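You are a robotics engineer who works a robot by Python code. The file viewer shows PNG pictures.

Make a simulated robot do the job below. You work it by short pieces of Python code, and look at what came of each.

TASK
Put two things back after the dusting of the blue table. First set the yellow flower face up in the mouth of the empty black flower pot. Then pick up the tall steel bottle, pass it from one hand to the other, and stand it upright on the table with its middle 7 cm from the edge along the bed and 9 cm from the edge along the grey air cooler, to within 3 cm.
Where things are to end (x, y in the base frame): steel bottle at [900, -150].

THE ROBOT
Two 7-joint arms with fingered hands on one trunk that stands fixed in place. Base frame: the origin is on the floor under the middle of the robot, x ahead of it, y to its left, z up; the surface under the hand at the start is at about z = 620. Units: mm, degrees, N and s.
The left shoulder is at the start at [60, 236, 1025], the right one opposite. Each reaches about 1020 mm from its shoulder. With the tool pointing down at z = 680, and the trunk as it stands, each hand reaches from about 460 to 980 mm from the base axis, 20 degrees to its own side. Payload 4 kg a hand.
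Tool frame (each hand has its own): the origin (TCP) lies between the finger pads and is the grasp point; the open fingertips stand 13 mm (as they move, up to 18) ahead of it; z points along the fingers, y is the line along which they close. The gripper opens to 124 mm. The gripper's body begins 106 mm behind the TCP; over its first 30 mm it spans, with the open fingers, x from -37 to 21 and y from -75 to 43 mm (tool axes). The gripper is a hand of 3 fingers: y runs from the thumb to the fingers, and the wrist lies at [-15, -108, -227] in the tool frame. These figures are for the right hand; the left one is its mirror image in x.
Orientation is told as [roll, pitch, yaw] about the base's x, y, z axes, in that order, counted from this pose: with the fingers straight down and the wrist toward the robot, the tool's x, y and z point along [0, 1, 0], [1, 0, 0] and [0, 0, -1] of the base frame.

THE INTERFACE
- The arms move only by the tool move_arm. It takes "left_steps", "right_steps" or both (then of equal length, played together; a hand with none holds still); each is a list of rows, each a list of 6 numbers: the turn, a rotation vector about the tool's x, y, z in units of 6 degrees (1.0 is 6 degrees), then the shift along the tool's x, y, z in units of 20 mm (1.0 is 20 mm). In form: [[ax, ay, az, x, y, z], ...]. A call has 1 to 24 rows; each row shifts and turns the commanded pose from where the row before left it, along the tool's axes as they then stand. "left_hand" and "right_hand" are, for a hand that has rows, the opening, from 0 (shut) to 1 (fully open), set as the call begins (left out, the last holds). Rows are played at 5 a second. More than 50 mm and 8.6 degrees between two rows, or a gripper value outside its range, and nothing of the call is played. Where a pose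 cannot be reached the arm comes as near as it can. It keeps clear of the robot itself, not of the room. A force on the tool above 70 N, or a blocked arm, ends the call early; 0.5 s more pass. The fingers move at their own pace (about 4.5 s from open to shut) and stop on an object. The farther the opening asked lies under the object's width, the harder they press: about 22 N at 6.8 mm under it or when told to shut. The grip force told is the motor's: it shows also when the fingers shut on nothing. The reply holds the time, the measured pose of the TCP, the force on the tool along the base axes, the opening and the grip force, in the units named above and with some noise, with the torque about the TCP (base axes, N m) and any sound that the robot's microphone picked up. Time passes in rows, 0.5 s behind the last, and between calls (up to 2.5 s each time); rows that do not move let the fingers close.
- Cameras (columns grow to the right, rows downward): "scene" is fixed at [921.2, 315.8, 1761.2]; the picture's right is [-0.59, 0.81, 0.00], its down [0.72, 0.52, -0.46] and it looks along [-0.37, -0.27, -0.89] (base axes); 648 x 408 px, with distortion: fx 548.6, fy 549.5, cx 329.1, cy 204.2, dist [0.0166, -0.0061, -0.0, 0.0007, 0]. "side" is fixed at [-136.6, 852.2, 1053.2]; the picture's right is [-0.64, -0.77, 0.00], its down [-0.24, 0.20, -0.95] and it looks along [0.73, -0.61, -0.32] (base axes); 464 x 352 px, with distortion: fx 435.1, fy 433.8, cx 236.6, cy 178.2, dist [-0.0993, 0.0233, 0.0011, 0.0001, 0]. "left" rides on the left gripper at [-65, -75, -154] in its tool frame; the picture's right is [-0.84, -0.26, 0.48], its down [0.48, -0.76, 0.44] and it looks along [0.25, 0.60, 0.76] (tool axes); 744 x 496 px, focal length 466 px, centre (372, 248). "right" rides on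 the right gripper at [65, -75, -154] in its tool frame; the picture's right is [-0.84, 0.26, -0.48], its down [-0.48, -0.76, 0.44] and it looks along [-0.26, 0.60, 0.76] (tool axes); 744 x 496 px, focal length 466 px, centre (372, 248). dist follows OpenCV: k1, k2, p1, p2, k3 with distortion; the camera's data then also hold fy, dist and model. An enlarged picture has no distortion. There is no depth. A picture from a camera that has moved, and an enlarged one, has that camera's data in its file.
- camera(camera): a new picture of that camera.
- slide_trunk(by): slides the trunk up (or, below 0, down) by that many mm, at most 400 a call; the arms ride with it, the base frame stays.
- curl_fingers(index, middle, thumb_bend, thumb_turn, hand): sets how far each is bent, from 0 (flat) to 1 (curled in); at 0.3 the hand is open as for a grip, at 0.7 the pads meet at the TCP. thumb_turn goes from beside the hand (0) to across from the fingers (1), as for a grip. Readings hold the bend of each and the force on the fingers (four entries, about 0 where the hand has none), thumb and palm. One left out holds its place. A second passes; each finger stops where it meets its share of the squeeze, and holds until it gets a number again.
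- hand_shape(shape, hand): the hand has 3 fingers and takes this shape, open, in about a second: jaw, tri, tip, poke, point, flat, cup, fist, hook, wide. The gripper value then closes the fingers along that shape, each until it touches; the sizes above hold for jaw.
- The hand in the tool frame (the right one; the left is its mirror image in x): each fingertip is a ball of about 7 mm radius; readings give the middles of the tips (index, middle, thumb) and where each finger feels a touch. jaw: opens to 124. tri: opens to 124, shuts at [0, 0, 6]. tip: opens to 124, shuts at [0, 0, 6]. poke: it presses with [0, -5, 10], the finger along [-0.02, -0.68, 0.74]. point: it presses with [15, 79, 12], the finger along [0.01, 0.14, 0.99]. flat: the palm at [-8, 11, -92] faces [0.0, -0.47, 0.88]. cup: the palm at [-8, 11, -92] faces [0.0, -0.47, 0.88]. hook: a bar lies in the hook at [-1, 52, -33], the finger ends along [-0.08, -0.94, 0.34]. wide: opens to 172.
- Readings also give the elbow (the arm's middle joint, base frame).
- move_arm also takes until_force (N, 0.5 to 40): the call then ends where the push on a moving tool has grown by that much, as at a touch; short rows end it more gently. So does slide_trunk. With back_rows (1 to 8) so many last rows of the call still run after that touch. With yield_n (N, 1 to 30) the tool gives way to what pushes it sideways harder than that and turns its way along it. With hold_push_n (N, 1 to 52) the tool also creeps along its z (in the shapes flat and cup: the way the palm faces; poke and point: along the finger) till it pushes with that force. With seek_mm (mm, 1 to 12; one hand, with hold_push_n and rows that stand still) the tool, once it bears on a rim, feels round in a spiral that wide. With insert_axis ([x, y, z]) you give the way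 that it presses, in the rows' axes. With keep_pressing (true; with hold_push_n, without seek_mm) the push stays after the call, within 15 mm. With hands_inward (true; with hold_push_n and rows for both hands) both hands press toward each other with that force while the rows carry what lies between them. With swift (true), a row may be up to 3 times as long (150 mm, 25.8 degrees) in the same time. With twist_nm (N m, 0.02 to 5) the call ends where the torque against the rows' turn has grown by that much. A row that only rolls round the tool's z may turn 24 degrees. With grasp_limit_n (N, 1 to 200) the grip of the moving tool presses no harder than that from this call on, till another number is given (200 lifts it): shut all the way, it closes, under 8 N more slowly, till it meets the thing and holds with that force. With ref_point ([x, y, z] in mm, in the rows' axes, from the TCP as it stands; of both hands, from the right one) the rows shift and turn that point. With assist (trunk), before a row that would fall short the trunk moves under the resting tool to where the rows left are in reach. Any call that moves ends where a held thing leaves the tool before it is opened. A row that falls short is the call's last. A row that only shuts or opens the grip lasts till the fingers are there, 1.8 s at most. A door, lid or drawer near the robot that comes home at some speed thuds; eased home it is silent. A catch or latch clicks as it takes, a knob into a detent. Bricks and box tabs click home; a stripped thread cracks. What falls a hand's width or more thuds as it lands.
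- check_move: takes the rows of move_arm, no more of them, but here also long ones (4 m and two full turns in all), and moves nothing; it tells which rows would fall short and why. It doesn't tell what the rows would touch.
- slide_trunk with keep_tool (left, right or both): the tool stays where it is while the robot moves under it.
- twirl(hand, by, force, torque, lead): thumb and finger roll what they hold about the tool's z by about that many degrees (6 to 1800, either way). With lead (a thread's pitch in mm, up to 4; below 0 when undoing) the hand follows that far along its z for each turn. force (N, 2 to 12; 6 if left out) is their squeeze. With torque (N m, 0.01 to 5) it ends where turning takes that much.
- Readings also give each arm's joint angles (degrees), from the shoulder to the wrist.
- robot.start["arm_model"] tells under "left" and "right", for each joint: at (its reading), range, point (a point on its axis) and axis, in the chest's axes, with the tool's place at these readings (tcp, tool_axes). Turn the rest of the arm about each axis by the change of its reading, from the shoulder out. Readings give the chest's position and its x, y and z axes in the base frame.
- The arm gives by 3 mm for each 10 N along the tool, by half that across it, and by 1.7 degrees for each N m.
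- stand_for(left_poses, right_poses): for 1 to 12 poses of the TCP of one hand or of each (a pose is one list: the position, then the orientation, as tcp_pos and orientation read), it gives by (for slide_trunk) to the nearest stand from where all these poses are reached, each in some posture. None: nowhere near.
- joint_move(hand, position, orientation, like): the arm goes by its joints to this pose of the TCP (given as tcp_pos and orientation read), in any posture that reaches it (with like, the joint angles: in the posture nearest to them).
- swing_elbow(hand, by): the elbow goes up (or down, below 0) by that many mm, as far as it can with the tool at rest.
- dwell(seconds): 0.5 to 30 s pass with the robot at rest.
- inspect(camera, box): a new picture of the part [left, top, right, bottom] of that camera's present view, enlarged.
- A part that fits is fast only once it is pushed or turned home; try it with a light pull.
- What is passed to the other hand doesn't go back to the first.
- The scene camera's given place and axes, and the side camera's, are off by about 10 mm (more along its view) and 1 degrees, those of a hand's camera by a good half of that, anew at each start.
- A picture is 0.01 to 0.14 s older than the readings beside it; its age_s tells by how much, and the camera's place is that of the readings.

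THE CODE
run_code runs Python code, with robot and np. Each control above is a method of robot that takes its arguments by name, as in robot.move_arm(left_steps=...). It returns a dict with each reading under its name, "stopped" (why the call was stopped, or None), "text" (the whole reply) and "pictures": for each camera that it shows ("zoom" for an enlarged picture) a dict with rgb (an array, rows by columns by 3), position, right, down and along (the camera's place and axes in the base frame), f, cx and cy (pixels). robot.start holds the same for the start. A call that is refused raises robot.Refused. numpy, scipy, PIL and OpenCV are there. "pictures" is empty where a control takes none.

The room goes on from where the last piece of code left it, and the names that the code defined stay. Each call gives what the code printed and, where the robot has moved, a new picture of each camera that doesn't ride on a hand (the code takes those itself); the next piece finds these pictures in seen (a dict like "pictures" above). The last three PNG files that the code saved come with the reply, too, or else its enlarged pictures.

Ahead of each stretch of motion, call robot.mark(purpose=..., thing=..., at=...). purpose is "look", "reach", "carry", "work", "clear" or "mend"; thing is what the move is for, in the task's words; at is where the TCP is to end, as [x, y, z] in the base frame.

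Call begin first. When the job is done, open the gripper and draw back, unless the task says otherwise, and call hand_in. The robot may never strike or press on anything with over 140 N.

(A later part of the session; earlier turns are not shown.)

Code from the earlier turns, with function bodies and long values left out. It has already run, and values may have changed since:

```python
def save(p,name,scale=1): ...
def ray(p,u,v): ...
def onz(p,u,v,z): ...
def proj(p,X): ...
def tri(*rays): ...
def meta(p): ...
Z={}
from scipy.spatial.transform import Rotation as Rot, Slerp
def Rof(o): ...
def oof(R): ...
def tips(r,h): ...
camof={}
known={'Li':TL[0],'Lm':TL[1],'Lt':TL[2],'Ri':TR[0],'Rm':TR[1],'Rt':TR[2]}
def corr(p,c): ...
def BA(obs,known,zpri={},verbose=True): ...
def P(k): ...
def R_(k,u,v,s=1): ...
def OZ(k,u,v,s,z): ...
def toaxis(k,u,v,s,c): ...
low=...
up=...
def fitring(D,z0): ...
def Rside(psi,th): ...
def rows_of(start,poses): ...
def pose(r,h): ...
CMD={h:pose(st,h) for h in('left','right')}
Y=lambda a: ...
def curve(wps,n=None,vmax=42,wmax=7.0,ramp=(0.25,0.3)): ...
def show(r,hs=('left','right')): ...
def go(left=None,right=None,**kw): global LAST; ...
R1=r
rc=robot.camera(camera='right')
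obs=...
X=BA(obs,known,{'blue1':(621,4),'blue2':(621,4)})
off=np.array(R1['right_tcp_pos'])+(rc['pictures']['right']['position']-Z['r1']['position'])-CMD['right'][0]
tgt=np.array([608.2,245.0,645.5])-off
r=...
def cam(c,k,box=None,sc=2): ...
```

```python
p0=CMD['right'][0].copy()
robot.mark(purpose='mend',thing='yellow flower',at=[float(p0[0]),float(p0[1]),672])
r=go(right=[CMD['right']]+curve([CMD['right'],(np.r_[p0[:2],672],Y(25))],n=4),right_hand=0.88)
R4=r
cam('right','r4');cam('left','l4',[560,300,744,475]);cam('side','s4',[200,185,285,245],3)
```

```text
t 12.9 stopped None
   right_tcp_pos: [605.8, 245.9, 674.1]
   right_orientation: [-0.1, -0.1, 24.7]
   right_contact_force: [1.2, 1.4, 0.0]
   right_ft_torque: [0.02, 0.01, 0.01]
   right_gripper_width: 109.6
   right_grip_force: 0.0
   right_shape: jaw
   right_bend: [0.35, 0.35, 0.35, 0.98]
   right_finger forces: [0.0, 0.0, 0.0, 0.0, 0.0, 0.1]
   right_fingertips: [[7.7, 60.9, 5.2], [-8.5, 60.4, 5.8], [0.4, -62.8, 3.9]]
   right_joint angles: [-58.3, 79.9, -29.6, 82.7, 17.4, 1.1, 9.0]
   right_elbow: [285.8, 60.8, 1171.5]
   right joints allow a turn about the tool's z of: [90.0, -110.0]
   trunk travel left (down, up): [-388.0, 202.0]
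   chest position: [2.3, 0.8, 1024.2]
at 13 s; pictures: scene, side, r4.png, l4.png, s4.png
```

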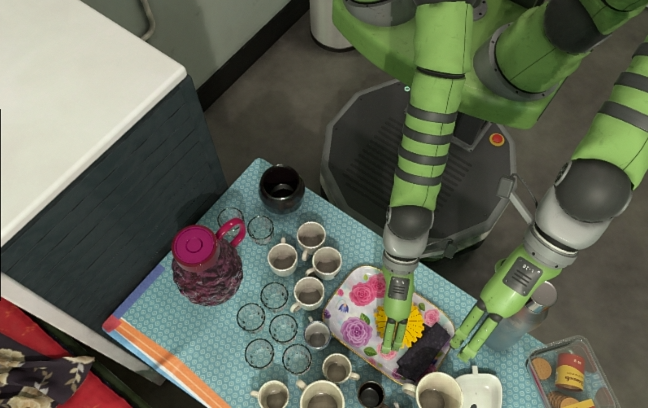

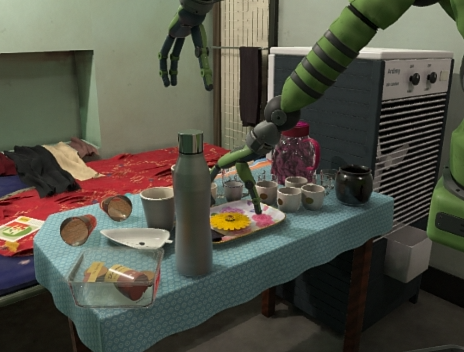

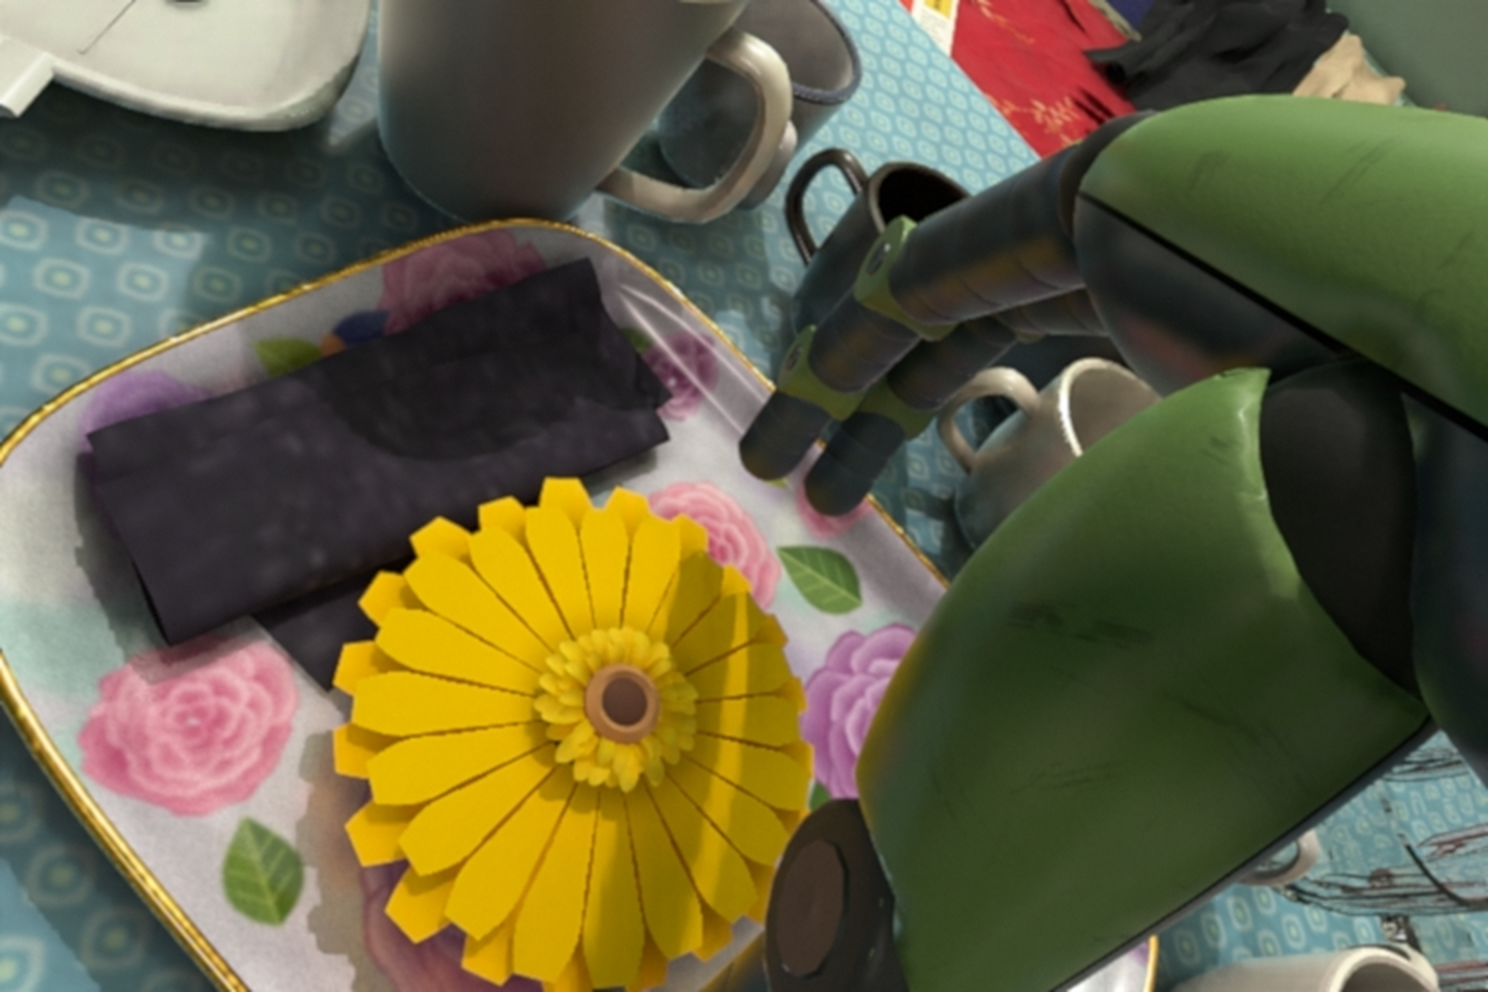

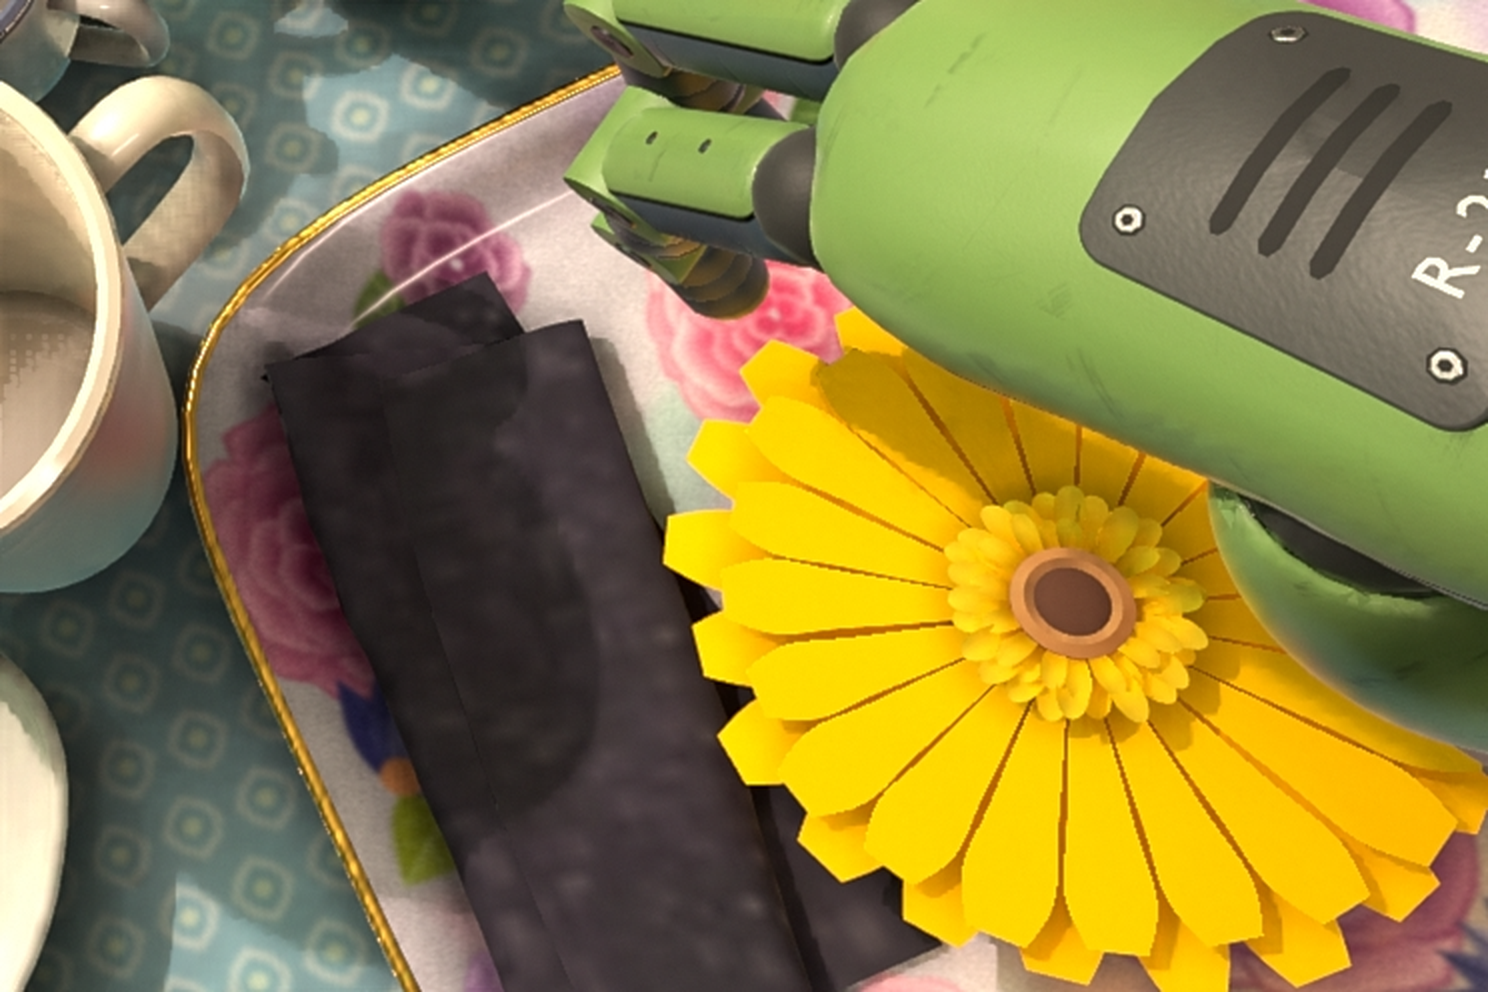

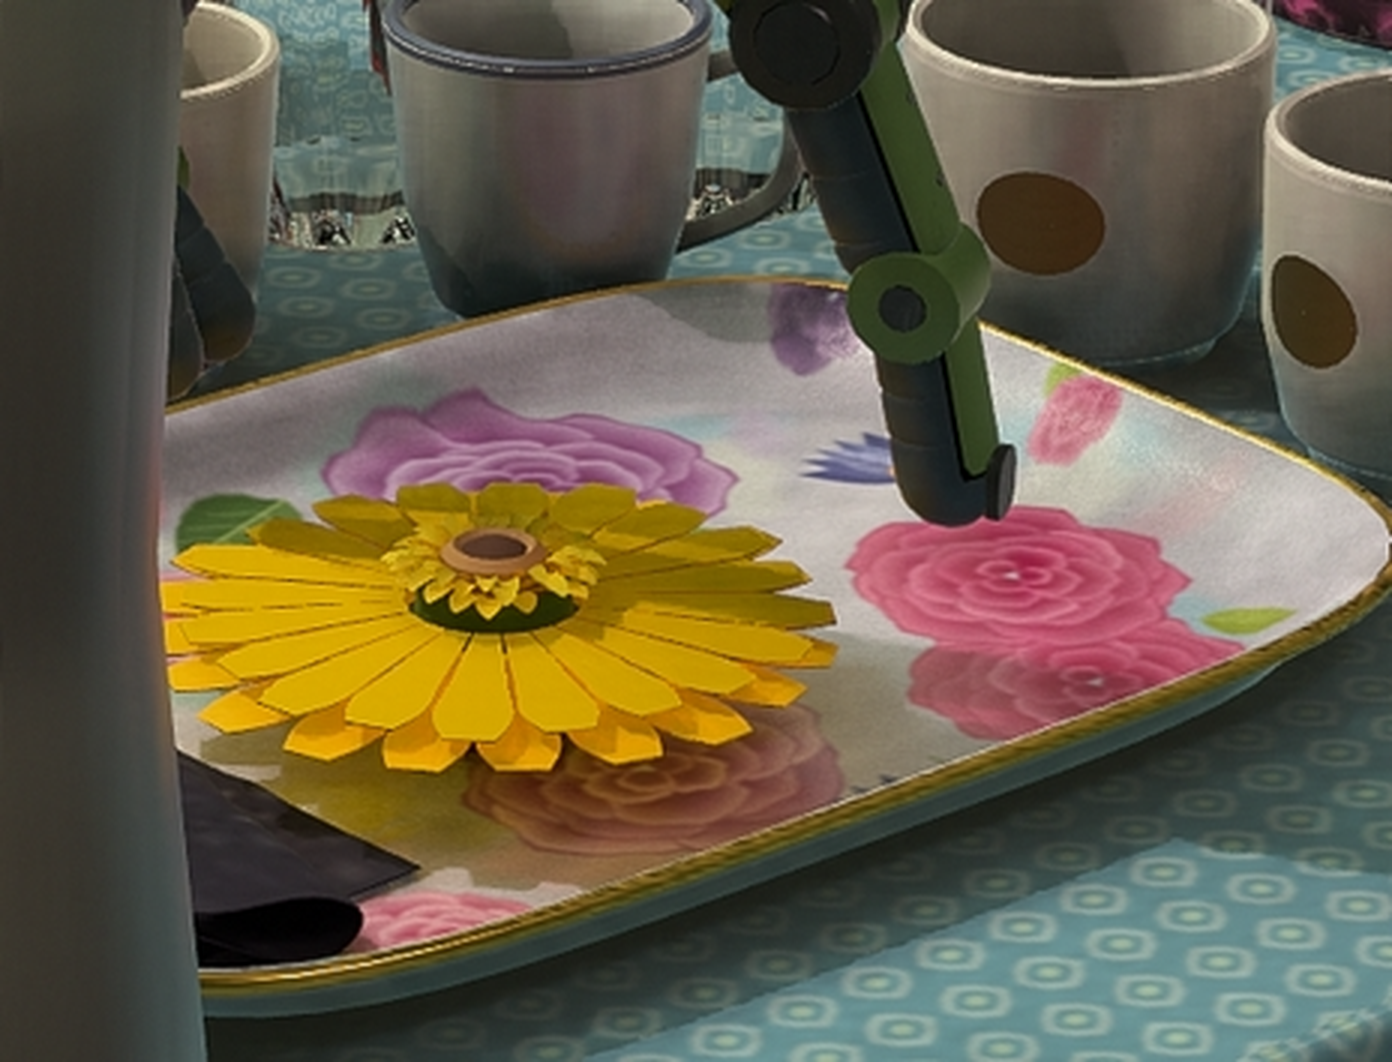

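```python
F,e=tri(R_('s4',492,543,3),R_('r4',625,699,2),R_('l4',1072,597,2));print(F,e,OZ('r4',625,699,2,652.7))
print('thumb check',proj(P('s4'),tips(R4,'right')[2])*3)
robot.mark(purpose='reach',thing='yellow flower',at=[float(F[0]),float(F[1]),654])
tgt=np.array([F[0]-0.3,F[1]+1.5,653.5])
path=curve([CMD['right'],(np.r_[tgt[:2],667],Y(25)),(tgt,Y(25))],n=15,ramp=(0.3,0.15))
r=go(right=path,right_hand=0.31,until_force=4)
R5=r
cam('right','r5');cam('left','l5',[560,300,744,475]);cam('side','s5',[208,198,262,238],3)
```

```text
[602.1 258.5 652. ] [0.8220829190244989, 2.227369432871324, 1.7993209527237883] [599.3 259.2 652.7]
thumb check [[939.7 478.2]]
t 18.0 stopped None
   right_tcp_pos: [603.2, 257.7, 655.5]
   right_orientation: [-0.1, -0.1, 24.7]
   right_contact_force: [0.4, -1.0, 0.2]
   right_ft_torque: [0.0, -0.01, 0.0]
   right_gripper_width: 39.1
   right_grip_force: 0.2
   right_shape: jaw
   right_bend: [0.58, 0.58, 0.57, 1.0]
   right_finger forces: [0.0, 0.1, 0.1, 0.0, 0.0, 0.0]
   right_fingertips: [[8.4, 25.9, 5.5], [-9.0, 27.2, 5.8], [-0.7, -27.1, 7.9]]
   right_joint angles: [-58.9, 83.2, -30.1, 79.6, 18.4, 1.6, 10.3]
   right_elbow: [283.5, 71.7, 1151.4]
   right joints allow a turn about the tool's z of: [90.0, -100.0]
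   trunk travel left (down, up): [-388.0, 202.0]
   chest position: [2.3, 0.9, 1024.2]
at 18 s; pictures: scene, side, r5.png, l5.png, s5.png
```

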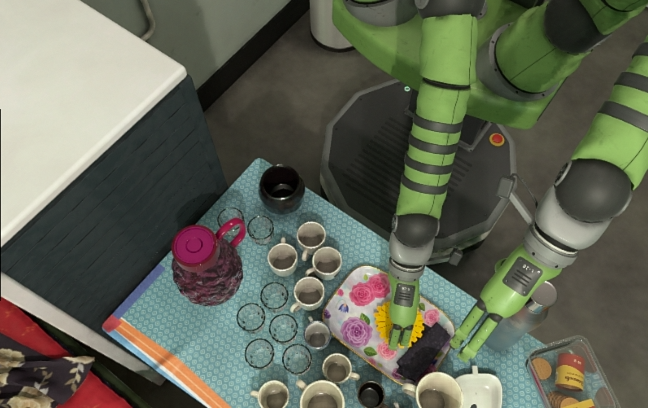

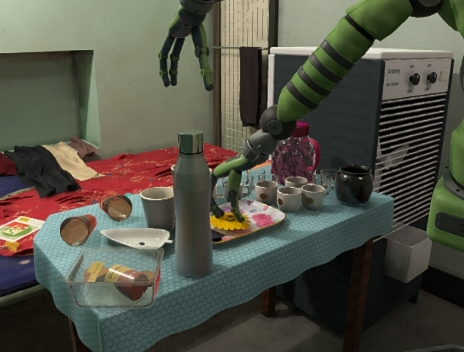

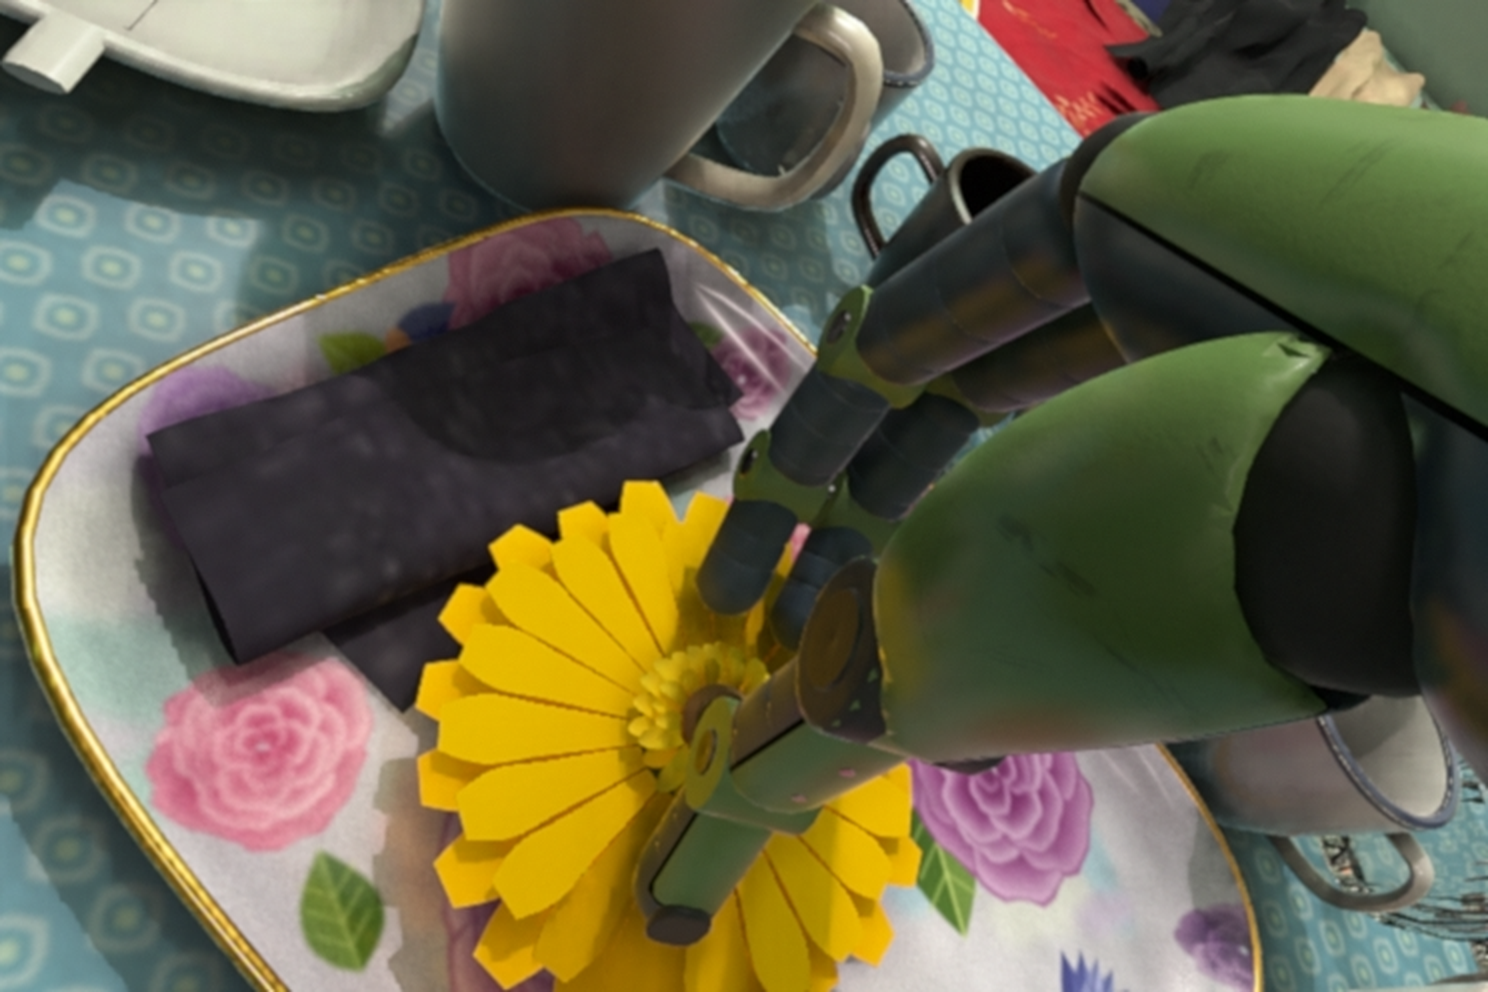

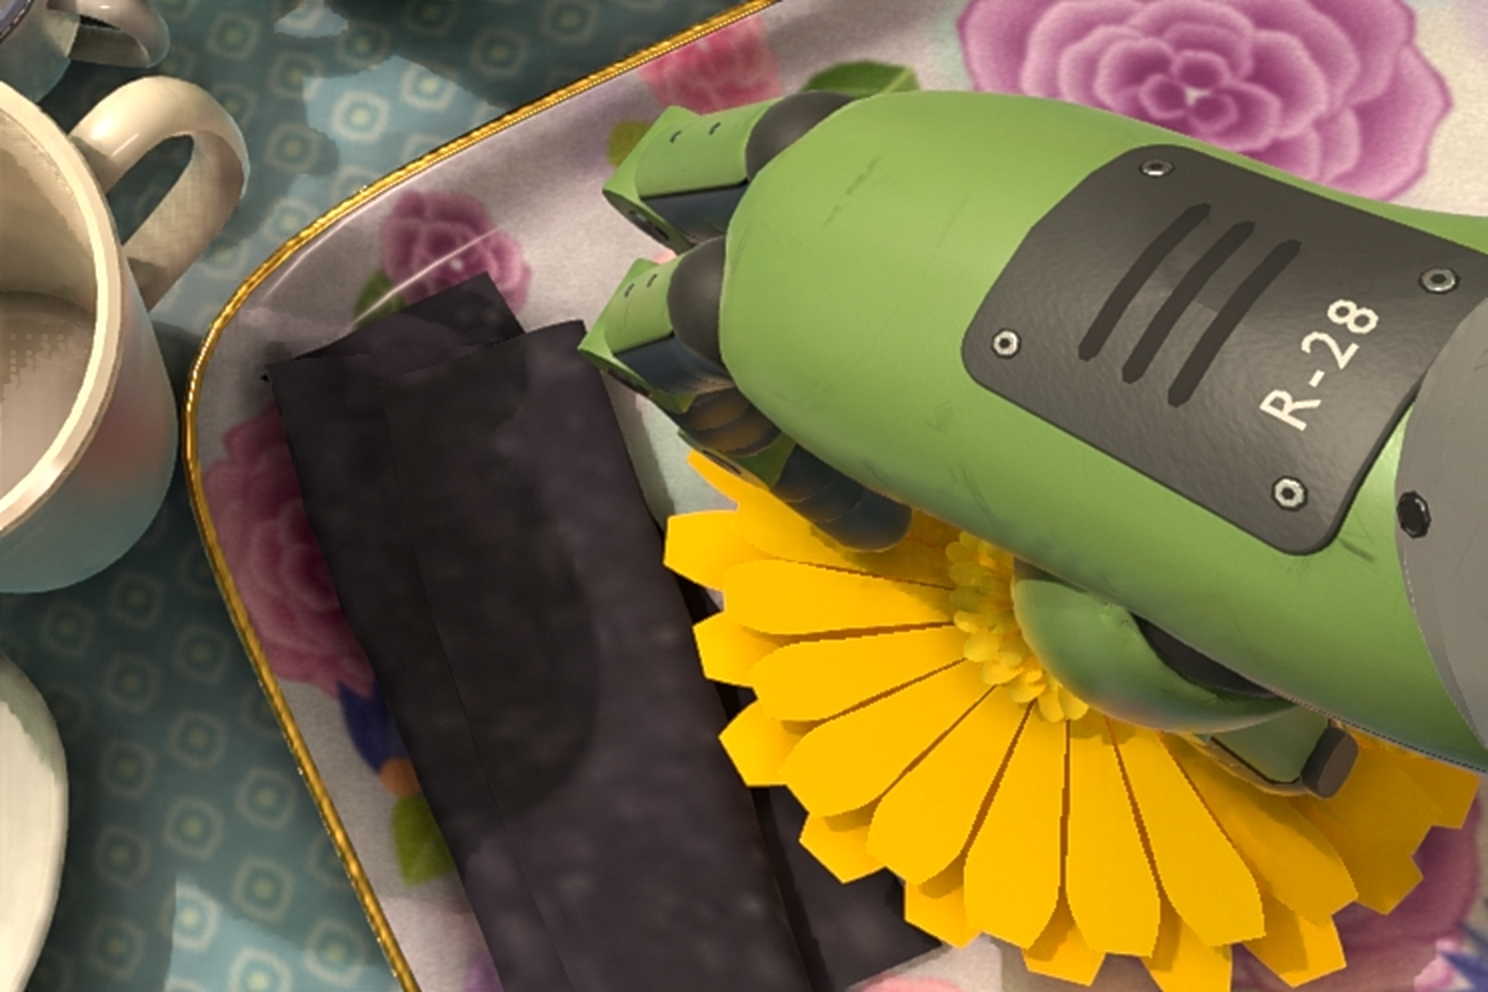

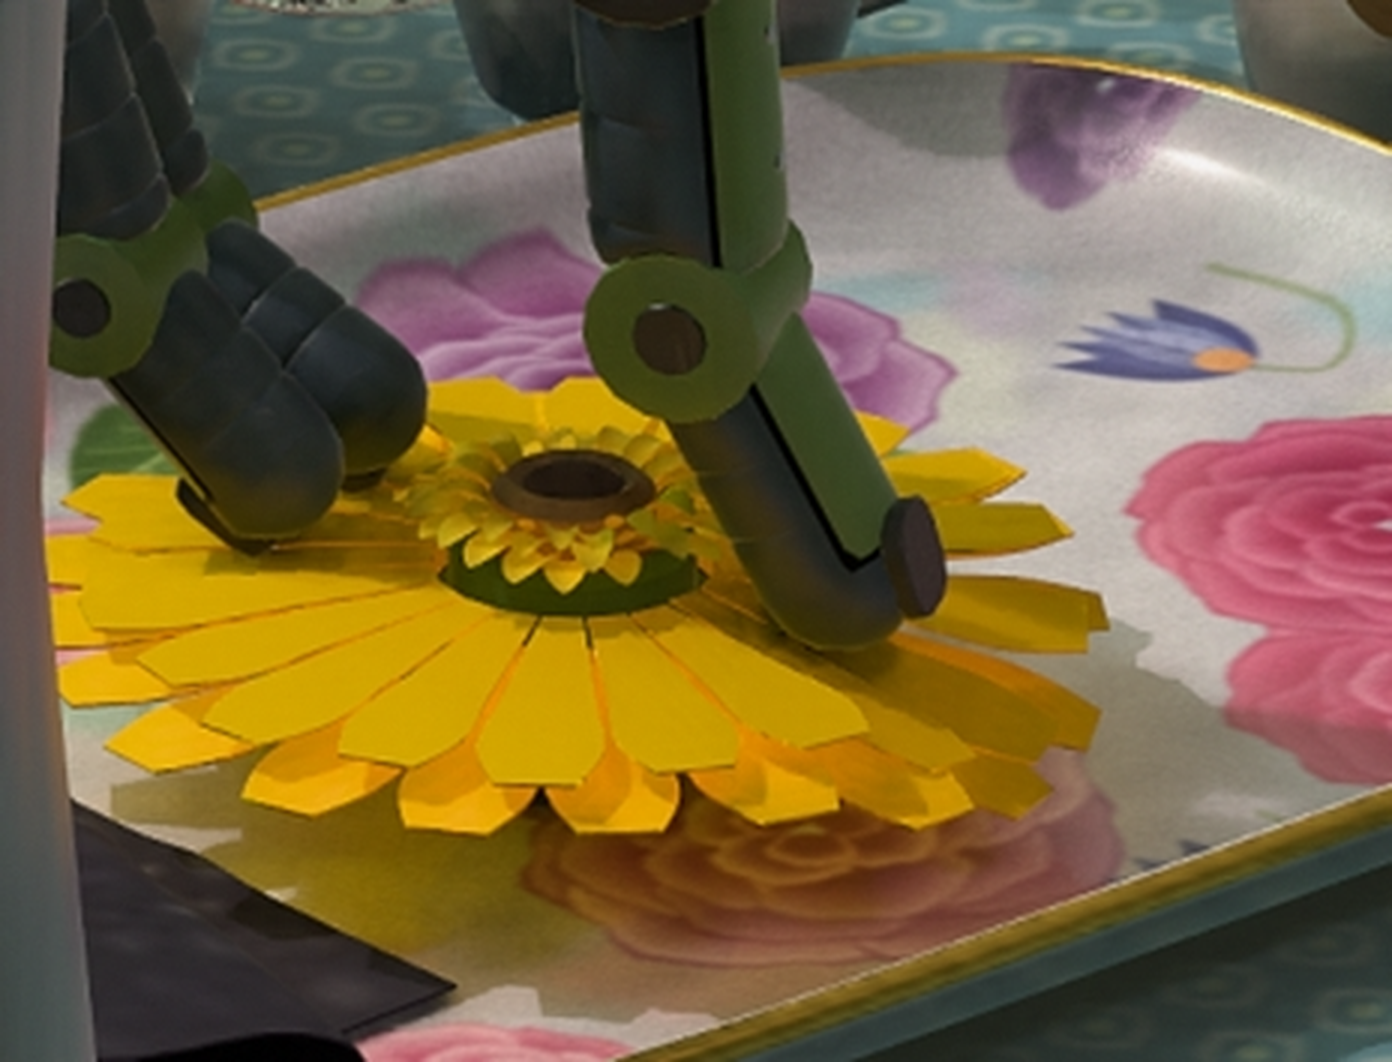

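```python
Rx=lambda a:Rot.from_rotvec([np.radians(a),0,0]).as_matrix()
p=CMD['right'][0]+[0,0,-2.6]
e=(p,Y(25)@Rx(3))
r=go(right=curve([CMD['right'],e],n=2,ramp=(0.01,0.8))+[e]*5,right_hand=0.0,grasp_limit_n=5)
R6=r
cam('right','r6');cam('left','l6',[560,300,744,475]);cam('side','s6',[208,198,262,238],3)
```

```text
t 19.6 stopped None
   right_tcp_pos: [603.0, 258.4, 654.9]
   right_orientation: [-0.1, 2.7, 24.8]
   right_contact_force: [-0.5, -0.1, 0.5]
   right_mean force: [-0.16, -0.12, 1.16]
   right_ft_torque: [-0.01, 0.0, -0.04]
   right_gripper_width: 26.6
   right_grip_force: 4.9
   right_shape: jaw
   right_bend: [0.6, 0.62, 0.62, 1.0]
   right_finger forces: [2.7, 1.4, 0.1, 0.1, 4.6, 0.1]
   right_fingertips: [[7.8, 22.8, 5.2], [-8.9, 19.4, 5.6], [-0.4, -21.0, 8.0]]
   right_touch: [[6.7, 17.2, 5.1], [-7.3, 14.6, 5.6], [0.4, -13.1, 5.1]]
   right_joint angles: [-58.0, 83.6, -30.0, 77.1, 18.1, 6.1, 10.0]
   right_elbow: [289.5, 69.7, 1147.8]
   right joints allow a turn about the tool's z of: [80.0, -100.0]
   trunk travel left (down, up): [-388.0, 202.0]
   chest position: [2.2, 0.8, 1024.2]
at 20 s; pictures: scene, side, r6.png, l6.png, s6.png
```

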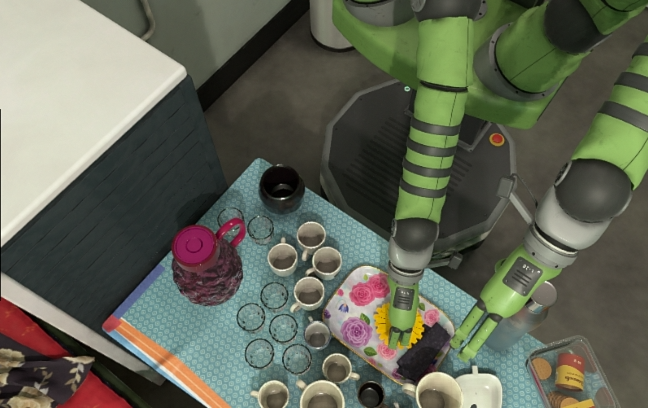

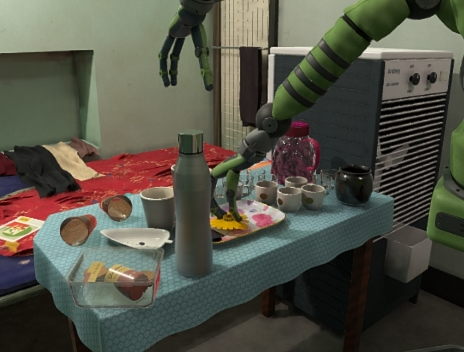

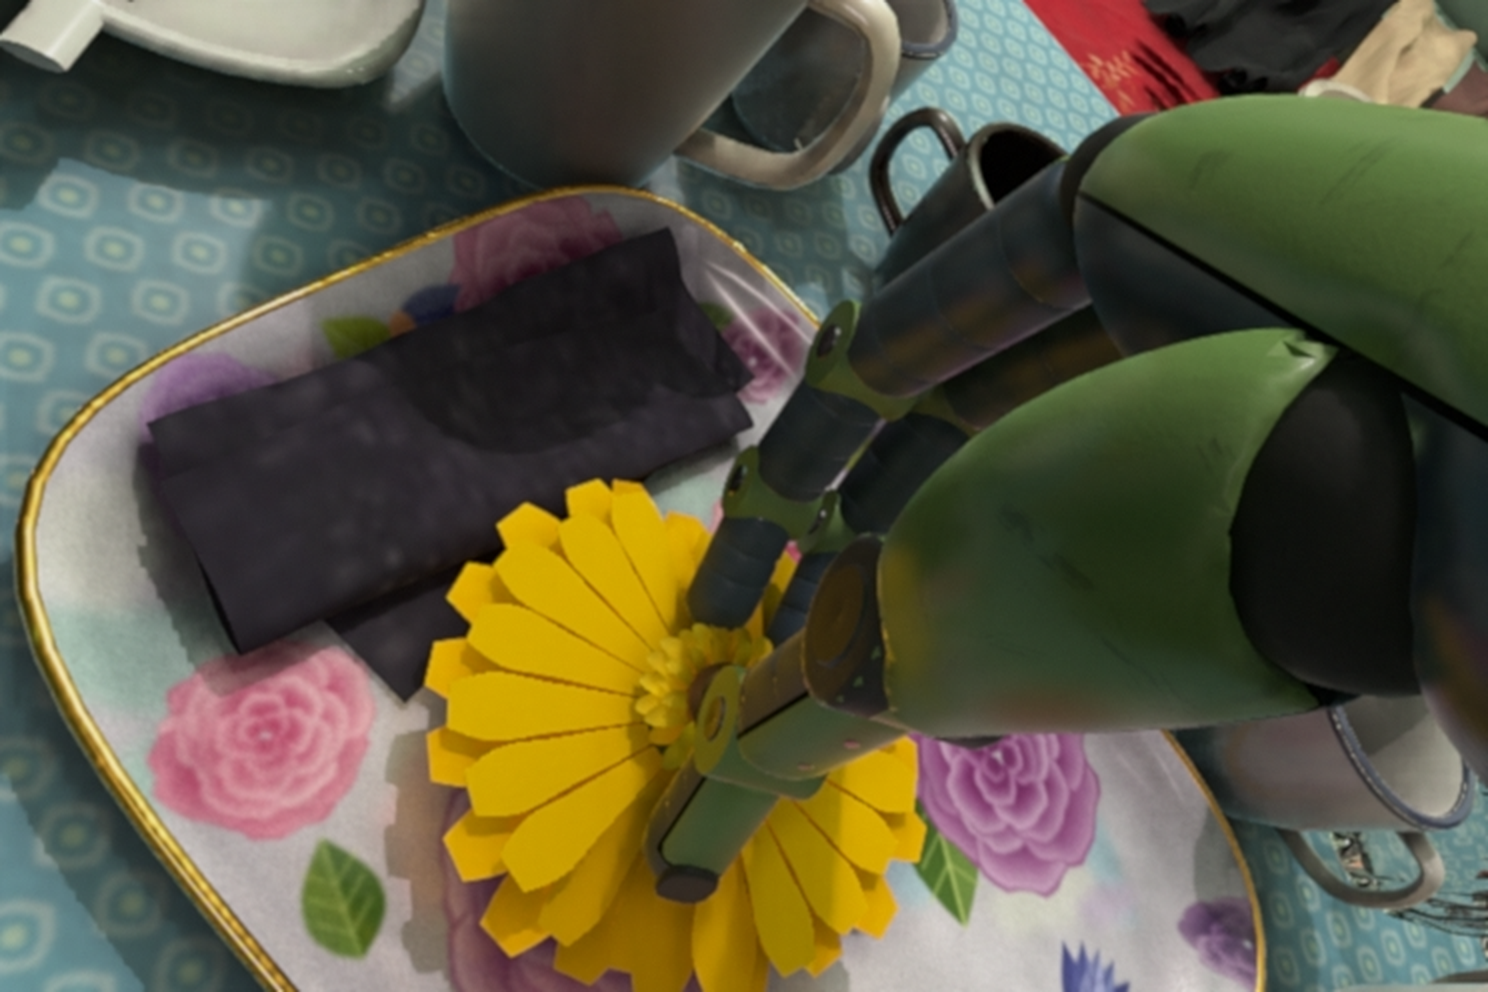

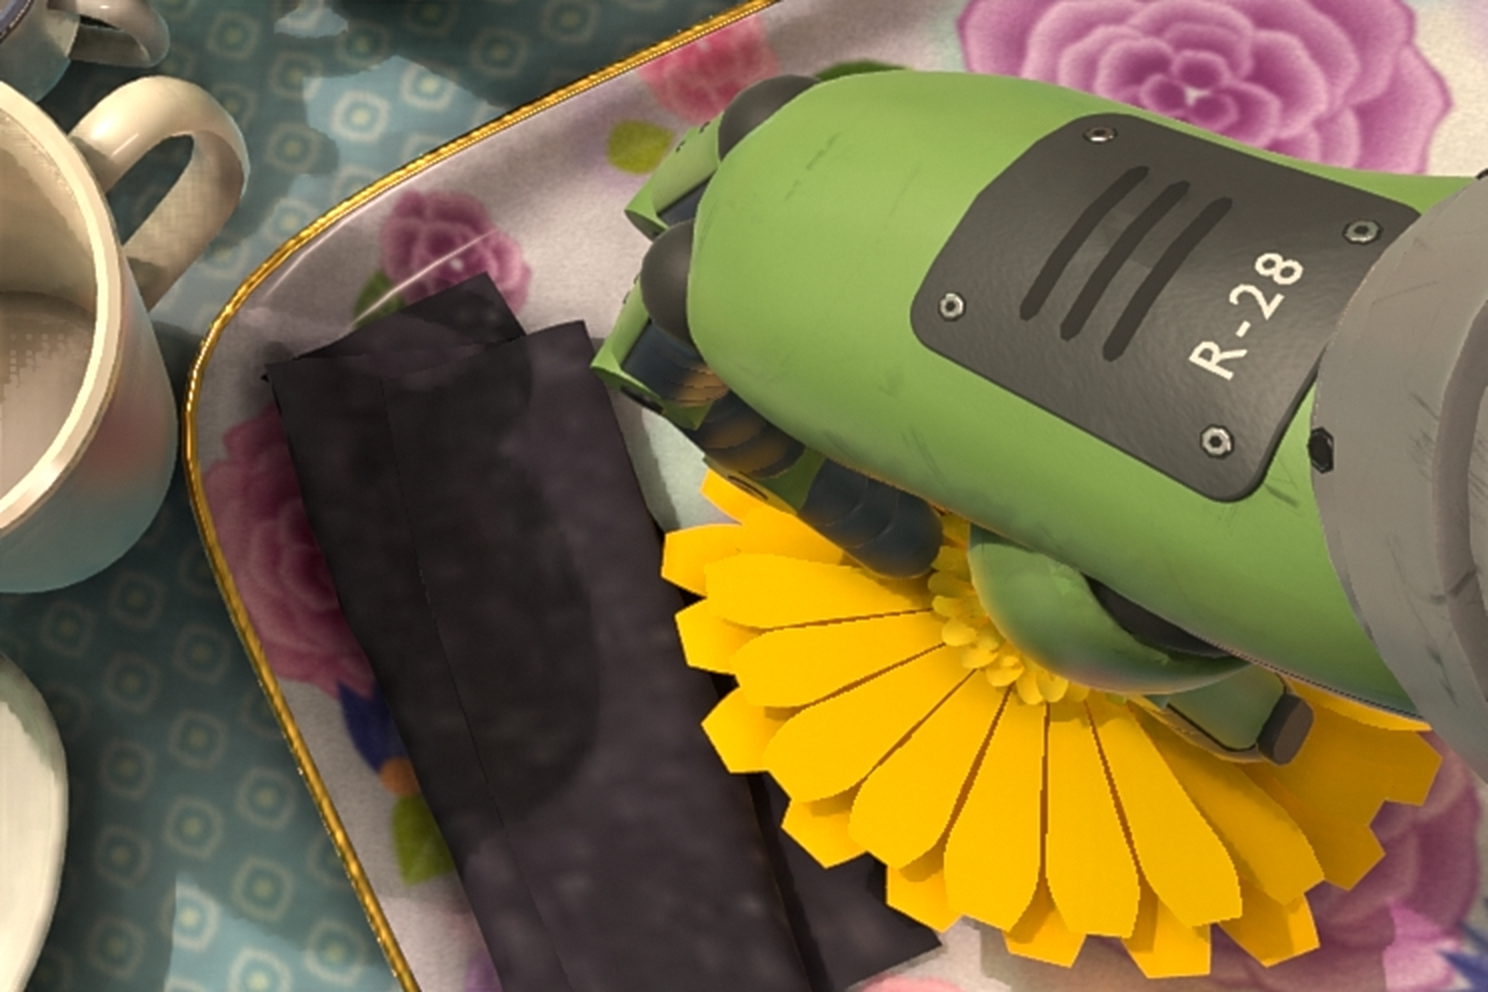

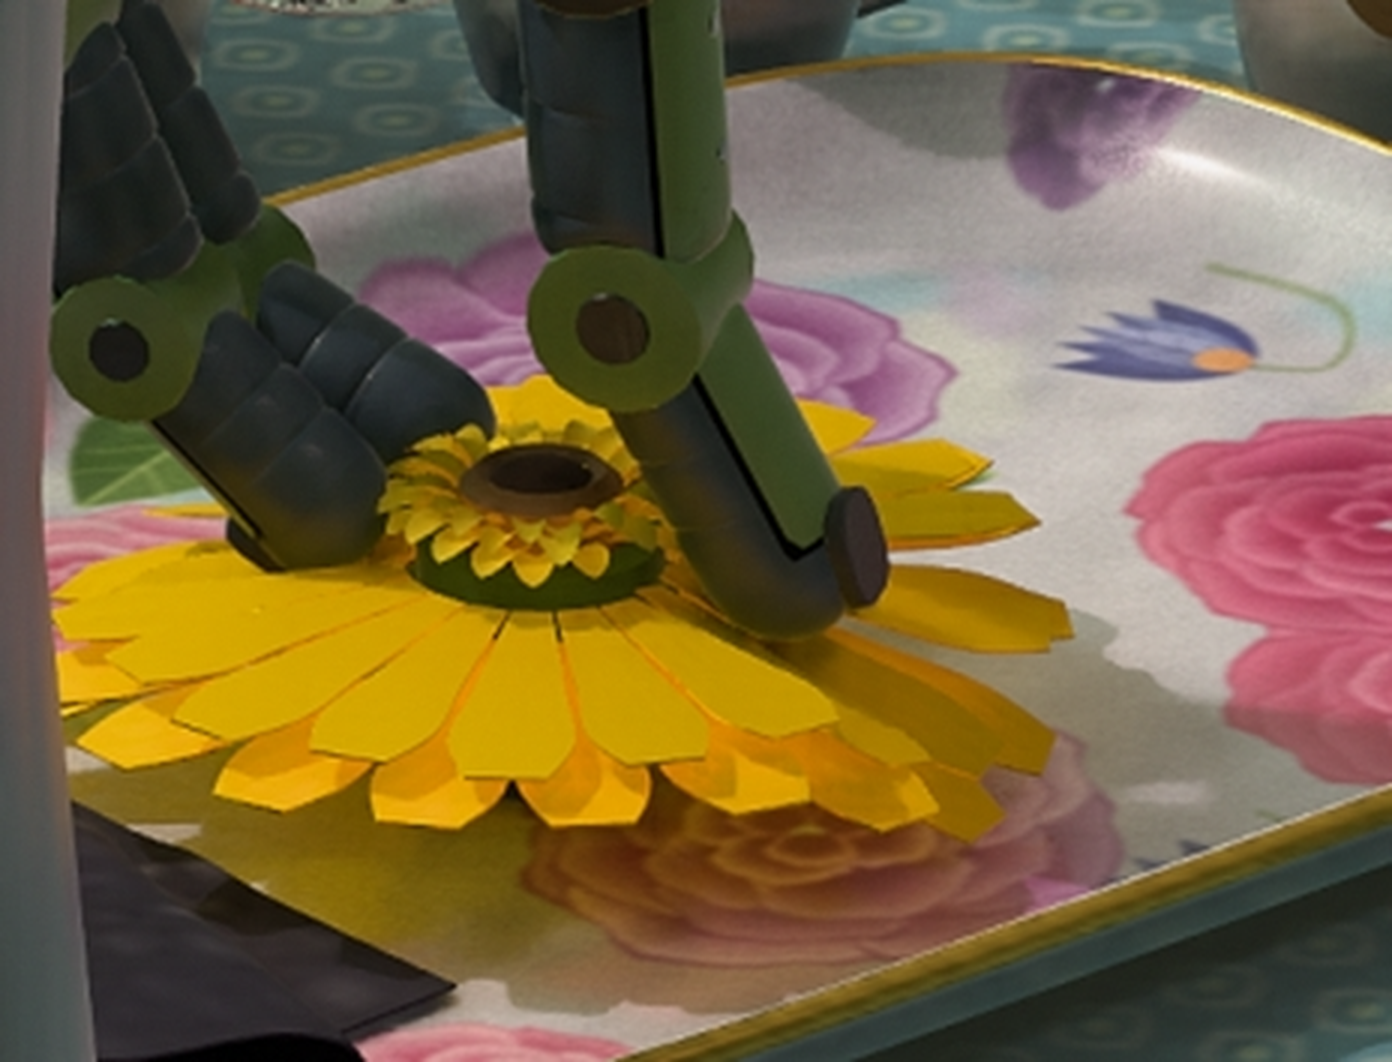

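```python
POT=X['pot'].copy()
Rp=Y(17)@Rx(3)
hub_t=np.array([2.2,2.4,5.3])
pp=POT-Rp@hub_t
p0=CMD['right'][0]
path=curve([CMD['right'],(p0+[0,-2,45],CMD['right'][1]),([590,200,760],Y(24)@Rx(3)),([555,50,785],Y(20)@Rx(3)),([523,-90,775],Rp),([pp[0],pp[1],757],Rp)],vmax=36,ramp=(0.3,0.3))
print(len(path));
robot.mark(purpose='carry',thing='yellow flower',at=[float(pp[0]),float(pp[1]),737])
r=go(right=path)
R7=r
cam('right','r7');cam('scene','c7',[235,140,335,225]);cam('side','s7',[320,140,390,200],3)
```

```text
19
t 24.1 stopped None
   right_tcp_pos: [516.3, -115.2, 758.1]
   right_orientation: [0.0, 3.0, 17.2]
   right_contact_force: [-0.5, -0.2, -0.3]
   right_ft_torque: [-0.03, -0.03, 0.01]
   right_gripper_width: 25.7
   right_grip_force: 4.7
   right_shape: jaw
   right_bend: [0.6, 0.62, 0.62, 1.0]
   right_finger forces: [3.8, 2.0, 0.1, 0.0, 5.3, 0.1]
   right_fingertips: [[7.8, 22.8, 5.2], [-8.9, 19.4, 5.6], [0.5, -19.5, 7.7]]
   right_touch: [[7.0, 16.7, 6.2], [-6.5, 14.9, 5.0], [1.2, -11.3, 3.6]]
   right_joint angles: [-33.0, 39.0, -26.2, 133.4, -0.5, -19.2, -6.0]
   right_elbow: [302.6, -208.8, 1341.3]
   right joints allow a turn about the tool's z of: [80.0, -230.0]
   trunk travel left (down, up): [-388.0, 202.0]
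   chest position: [2.7, 0.1, 1023.4]
at 25 s; pictures: scene, side, r7.png, c7.png, s7.png
```

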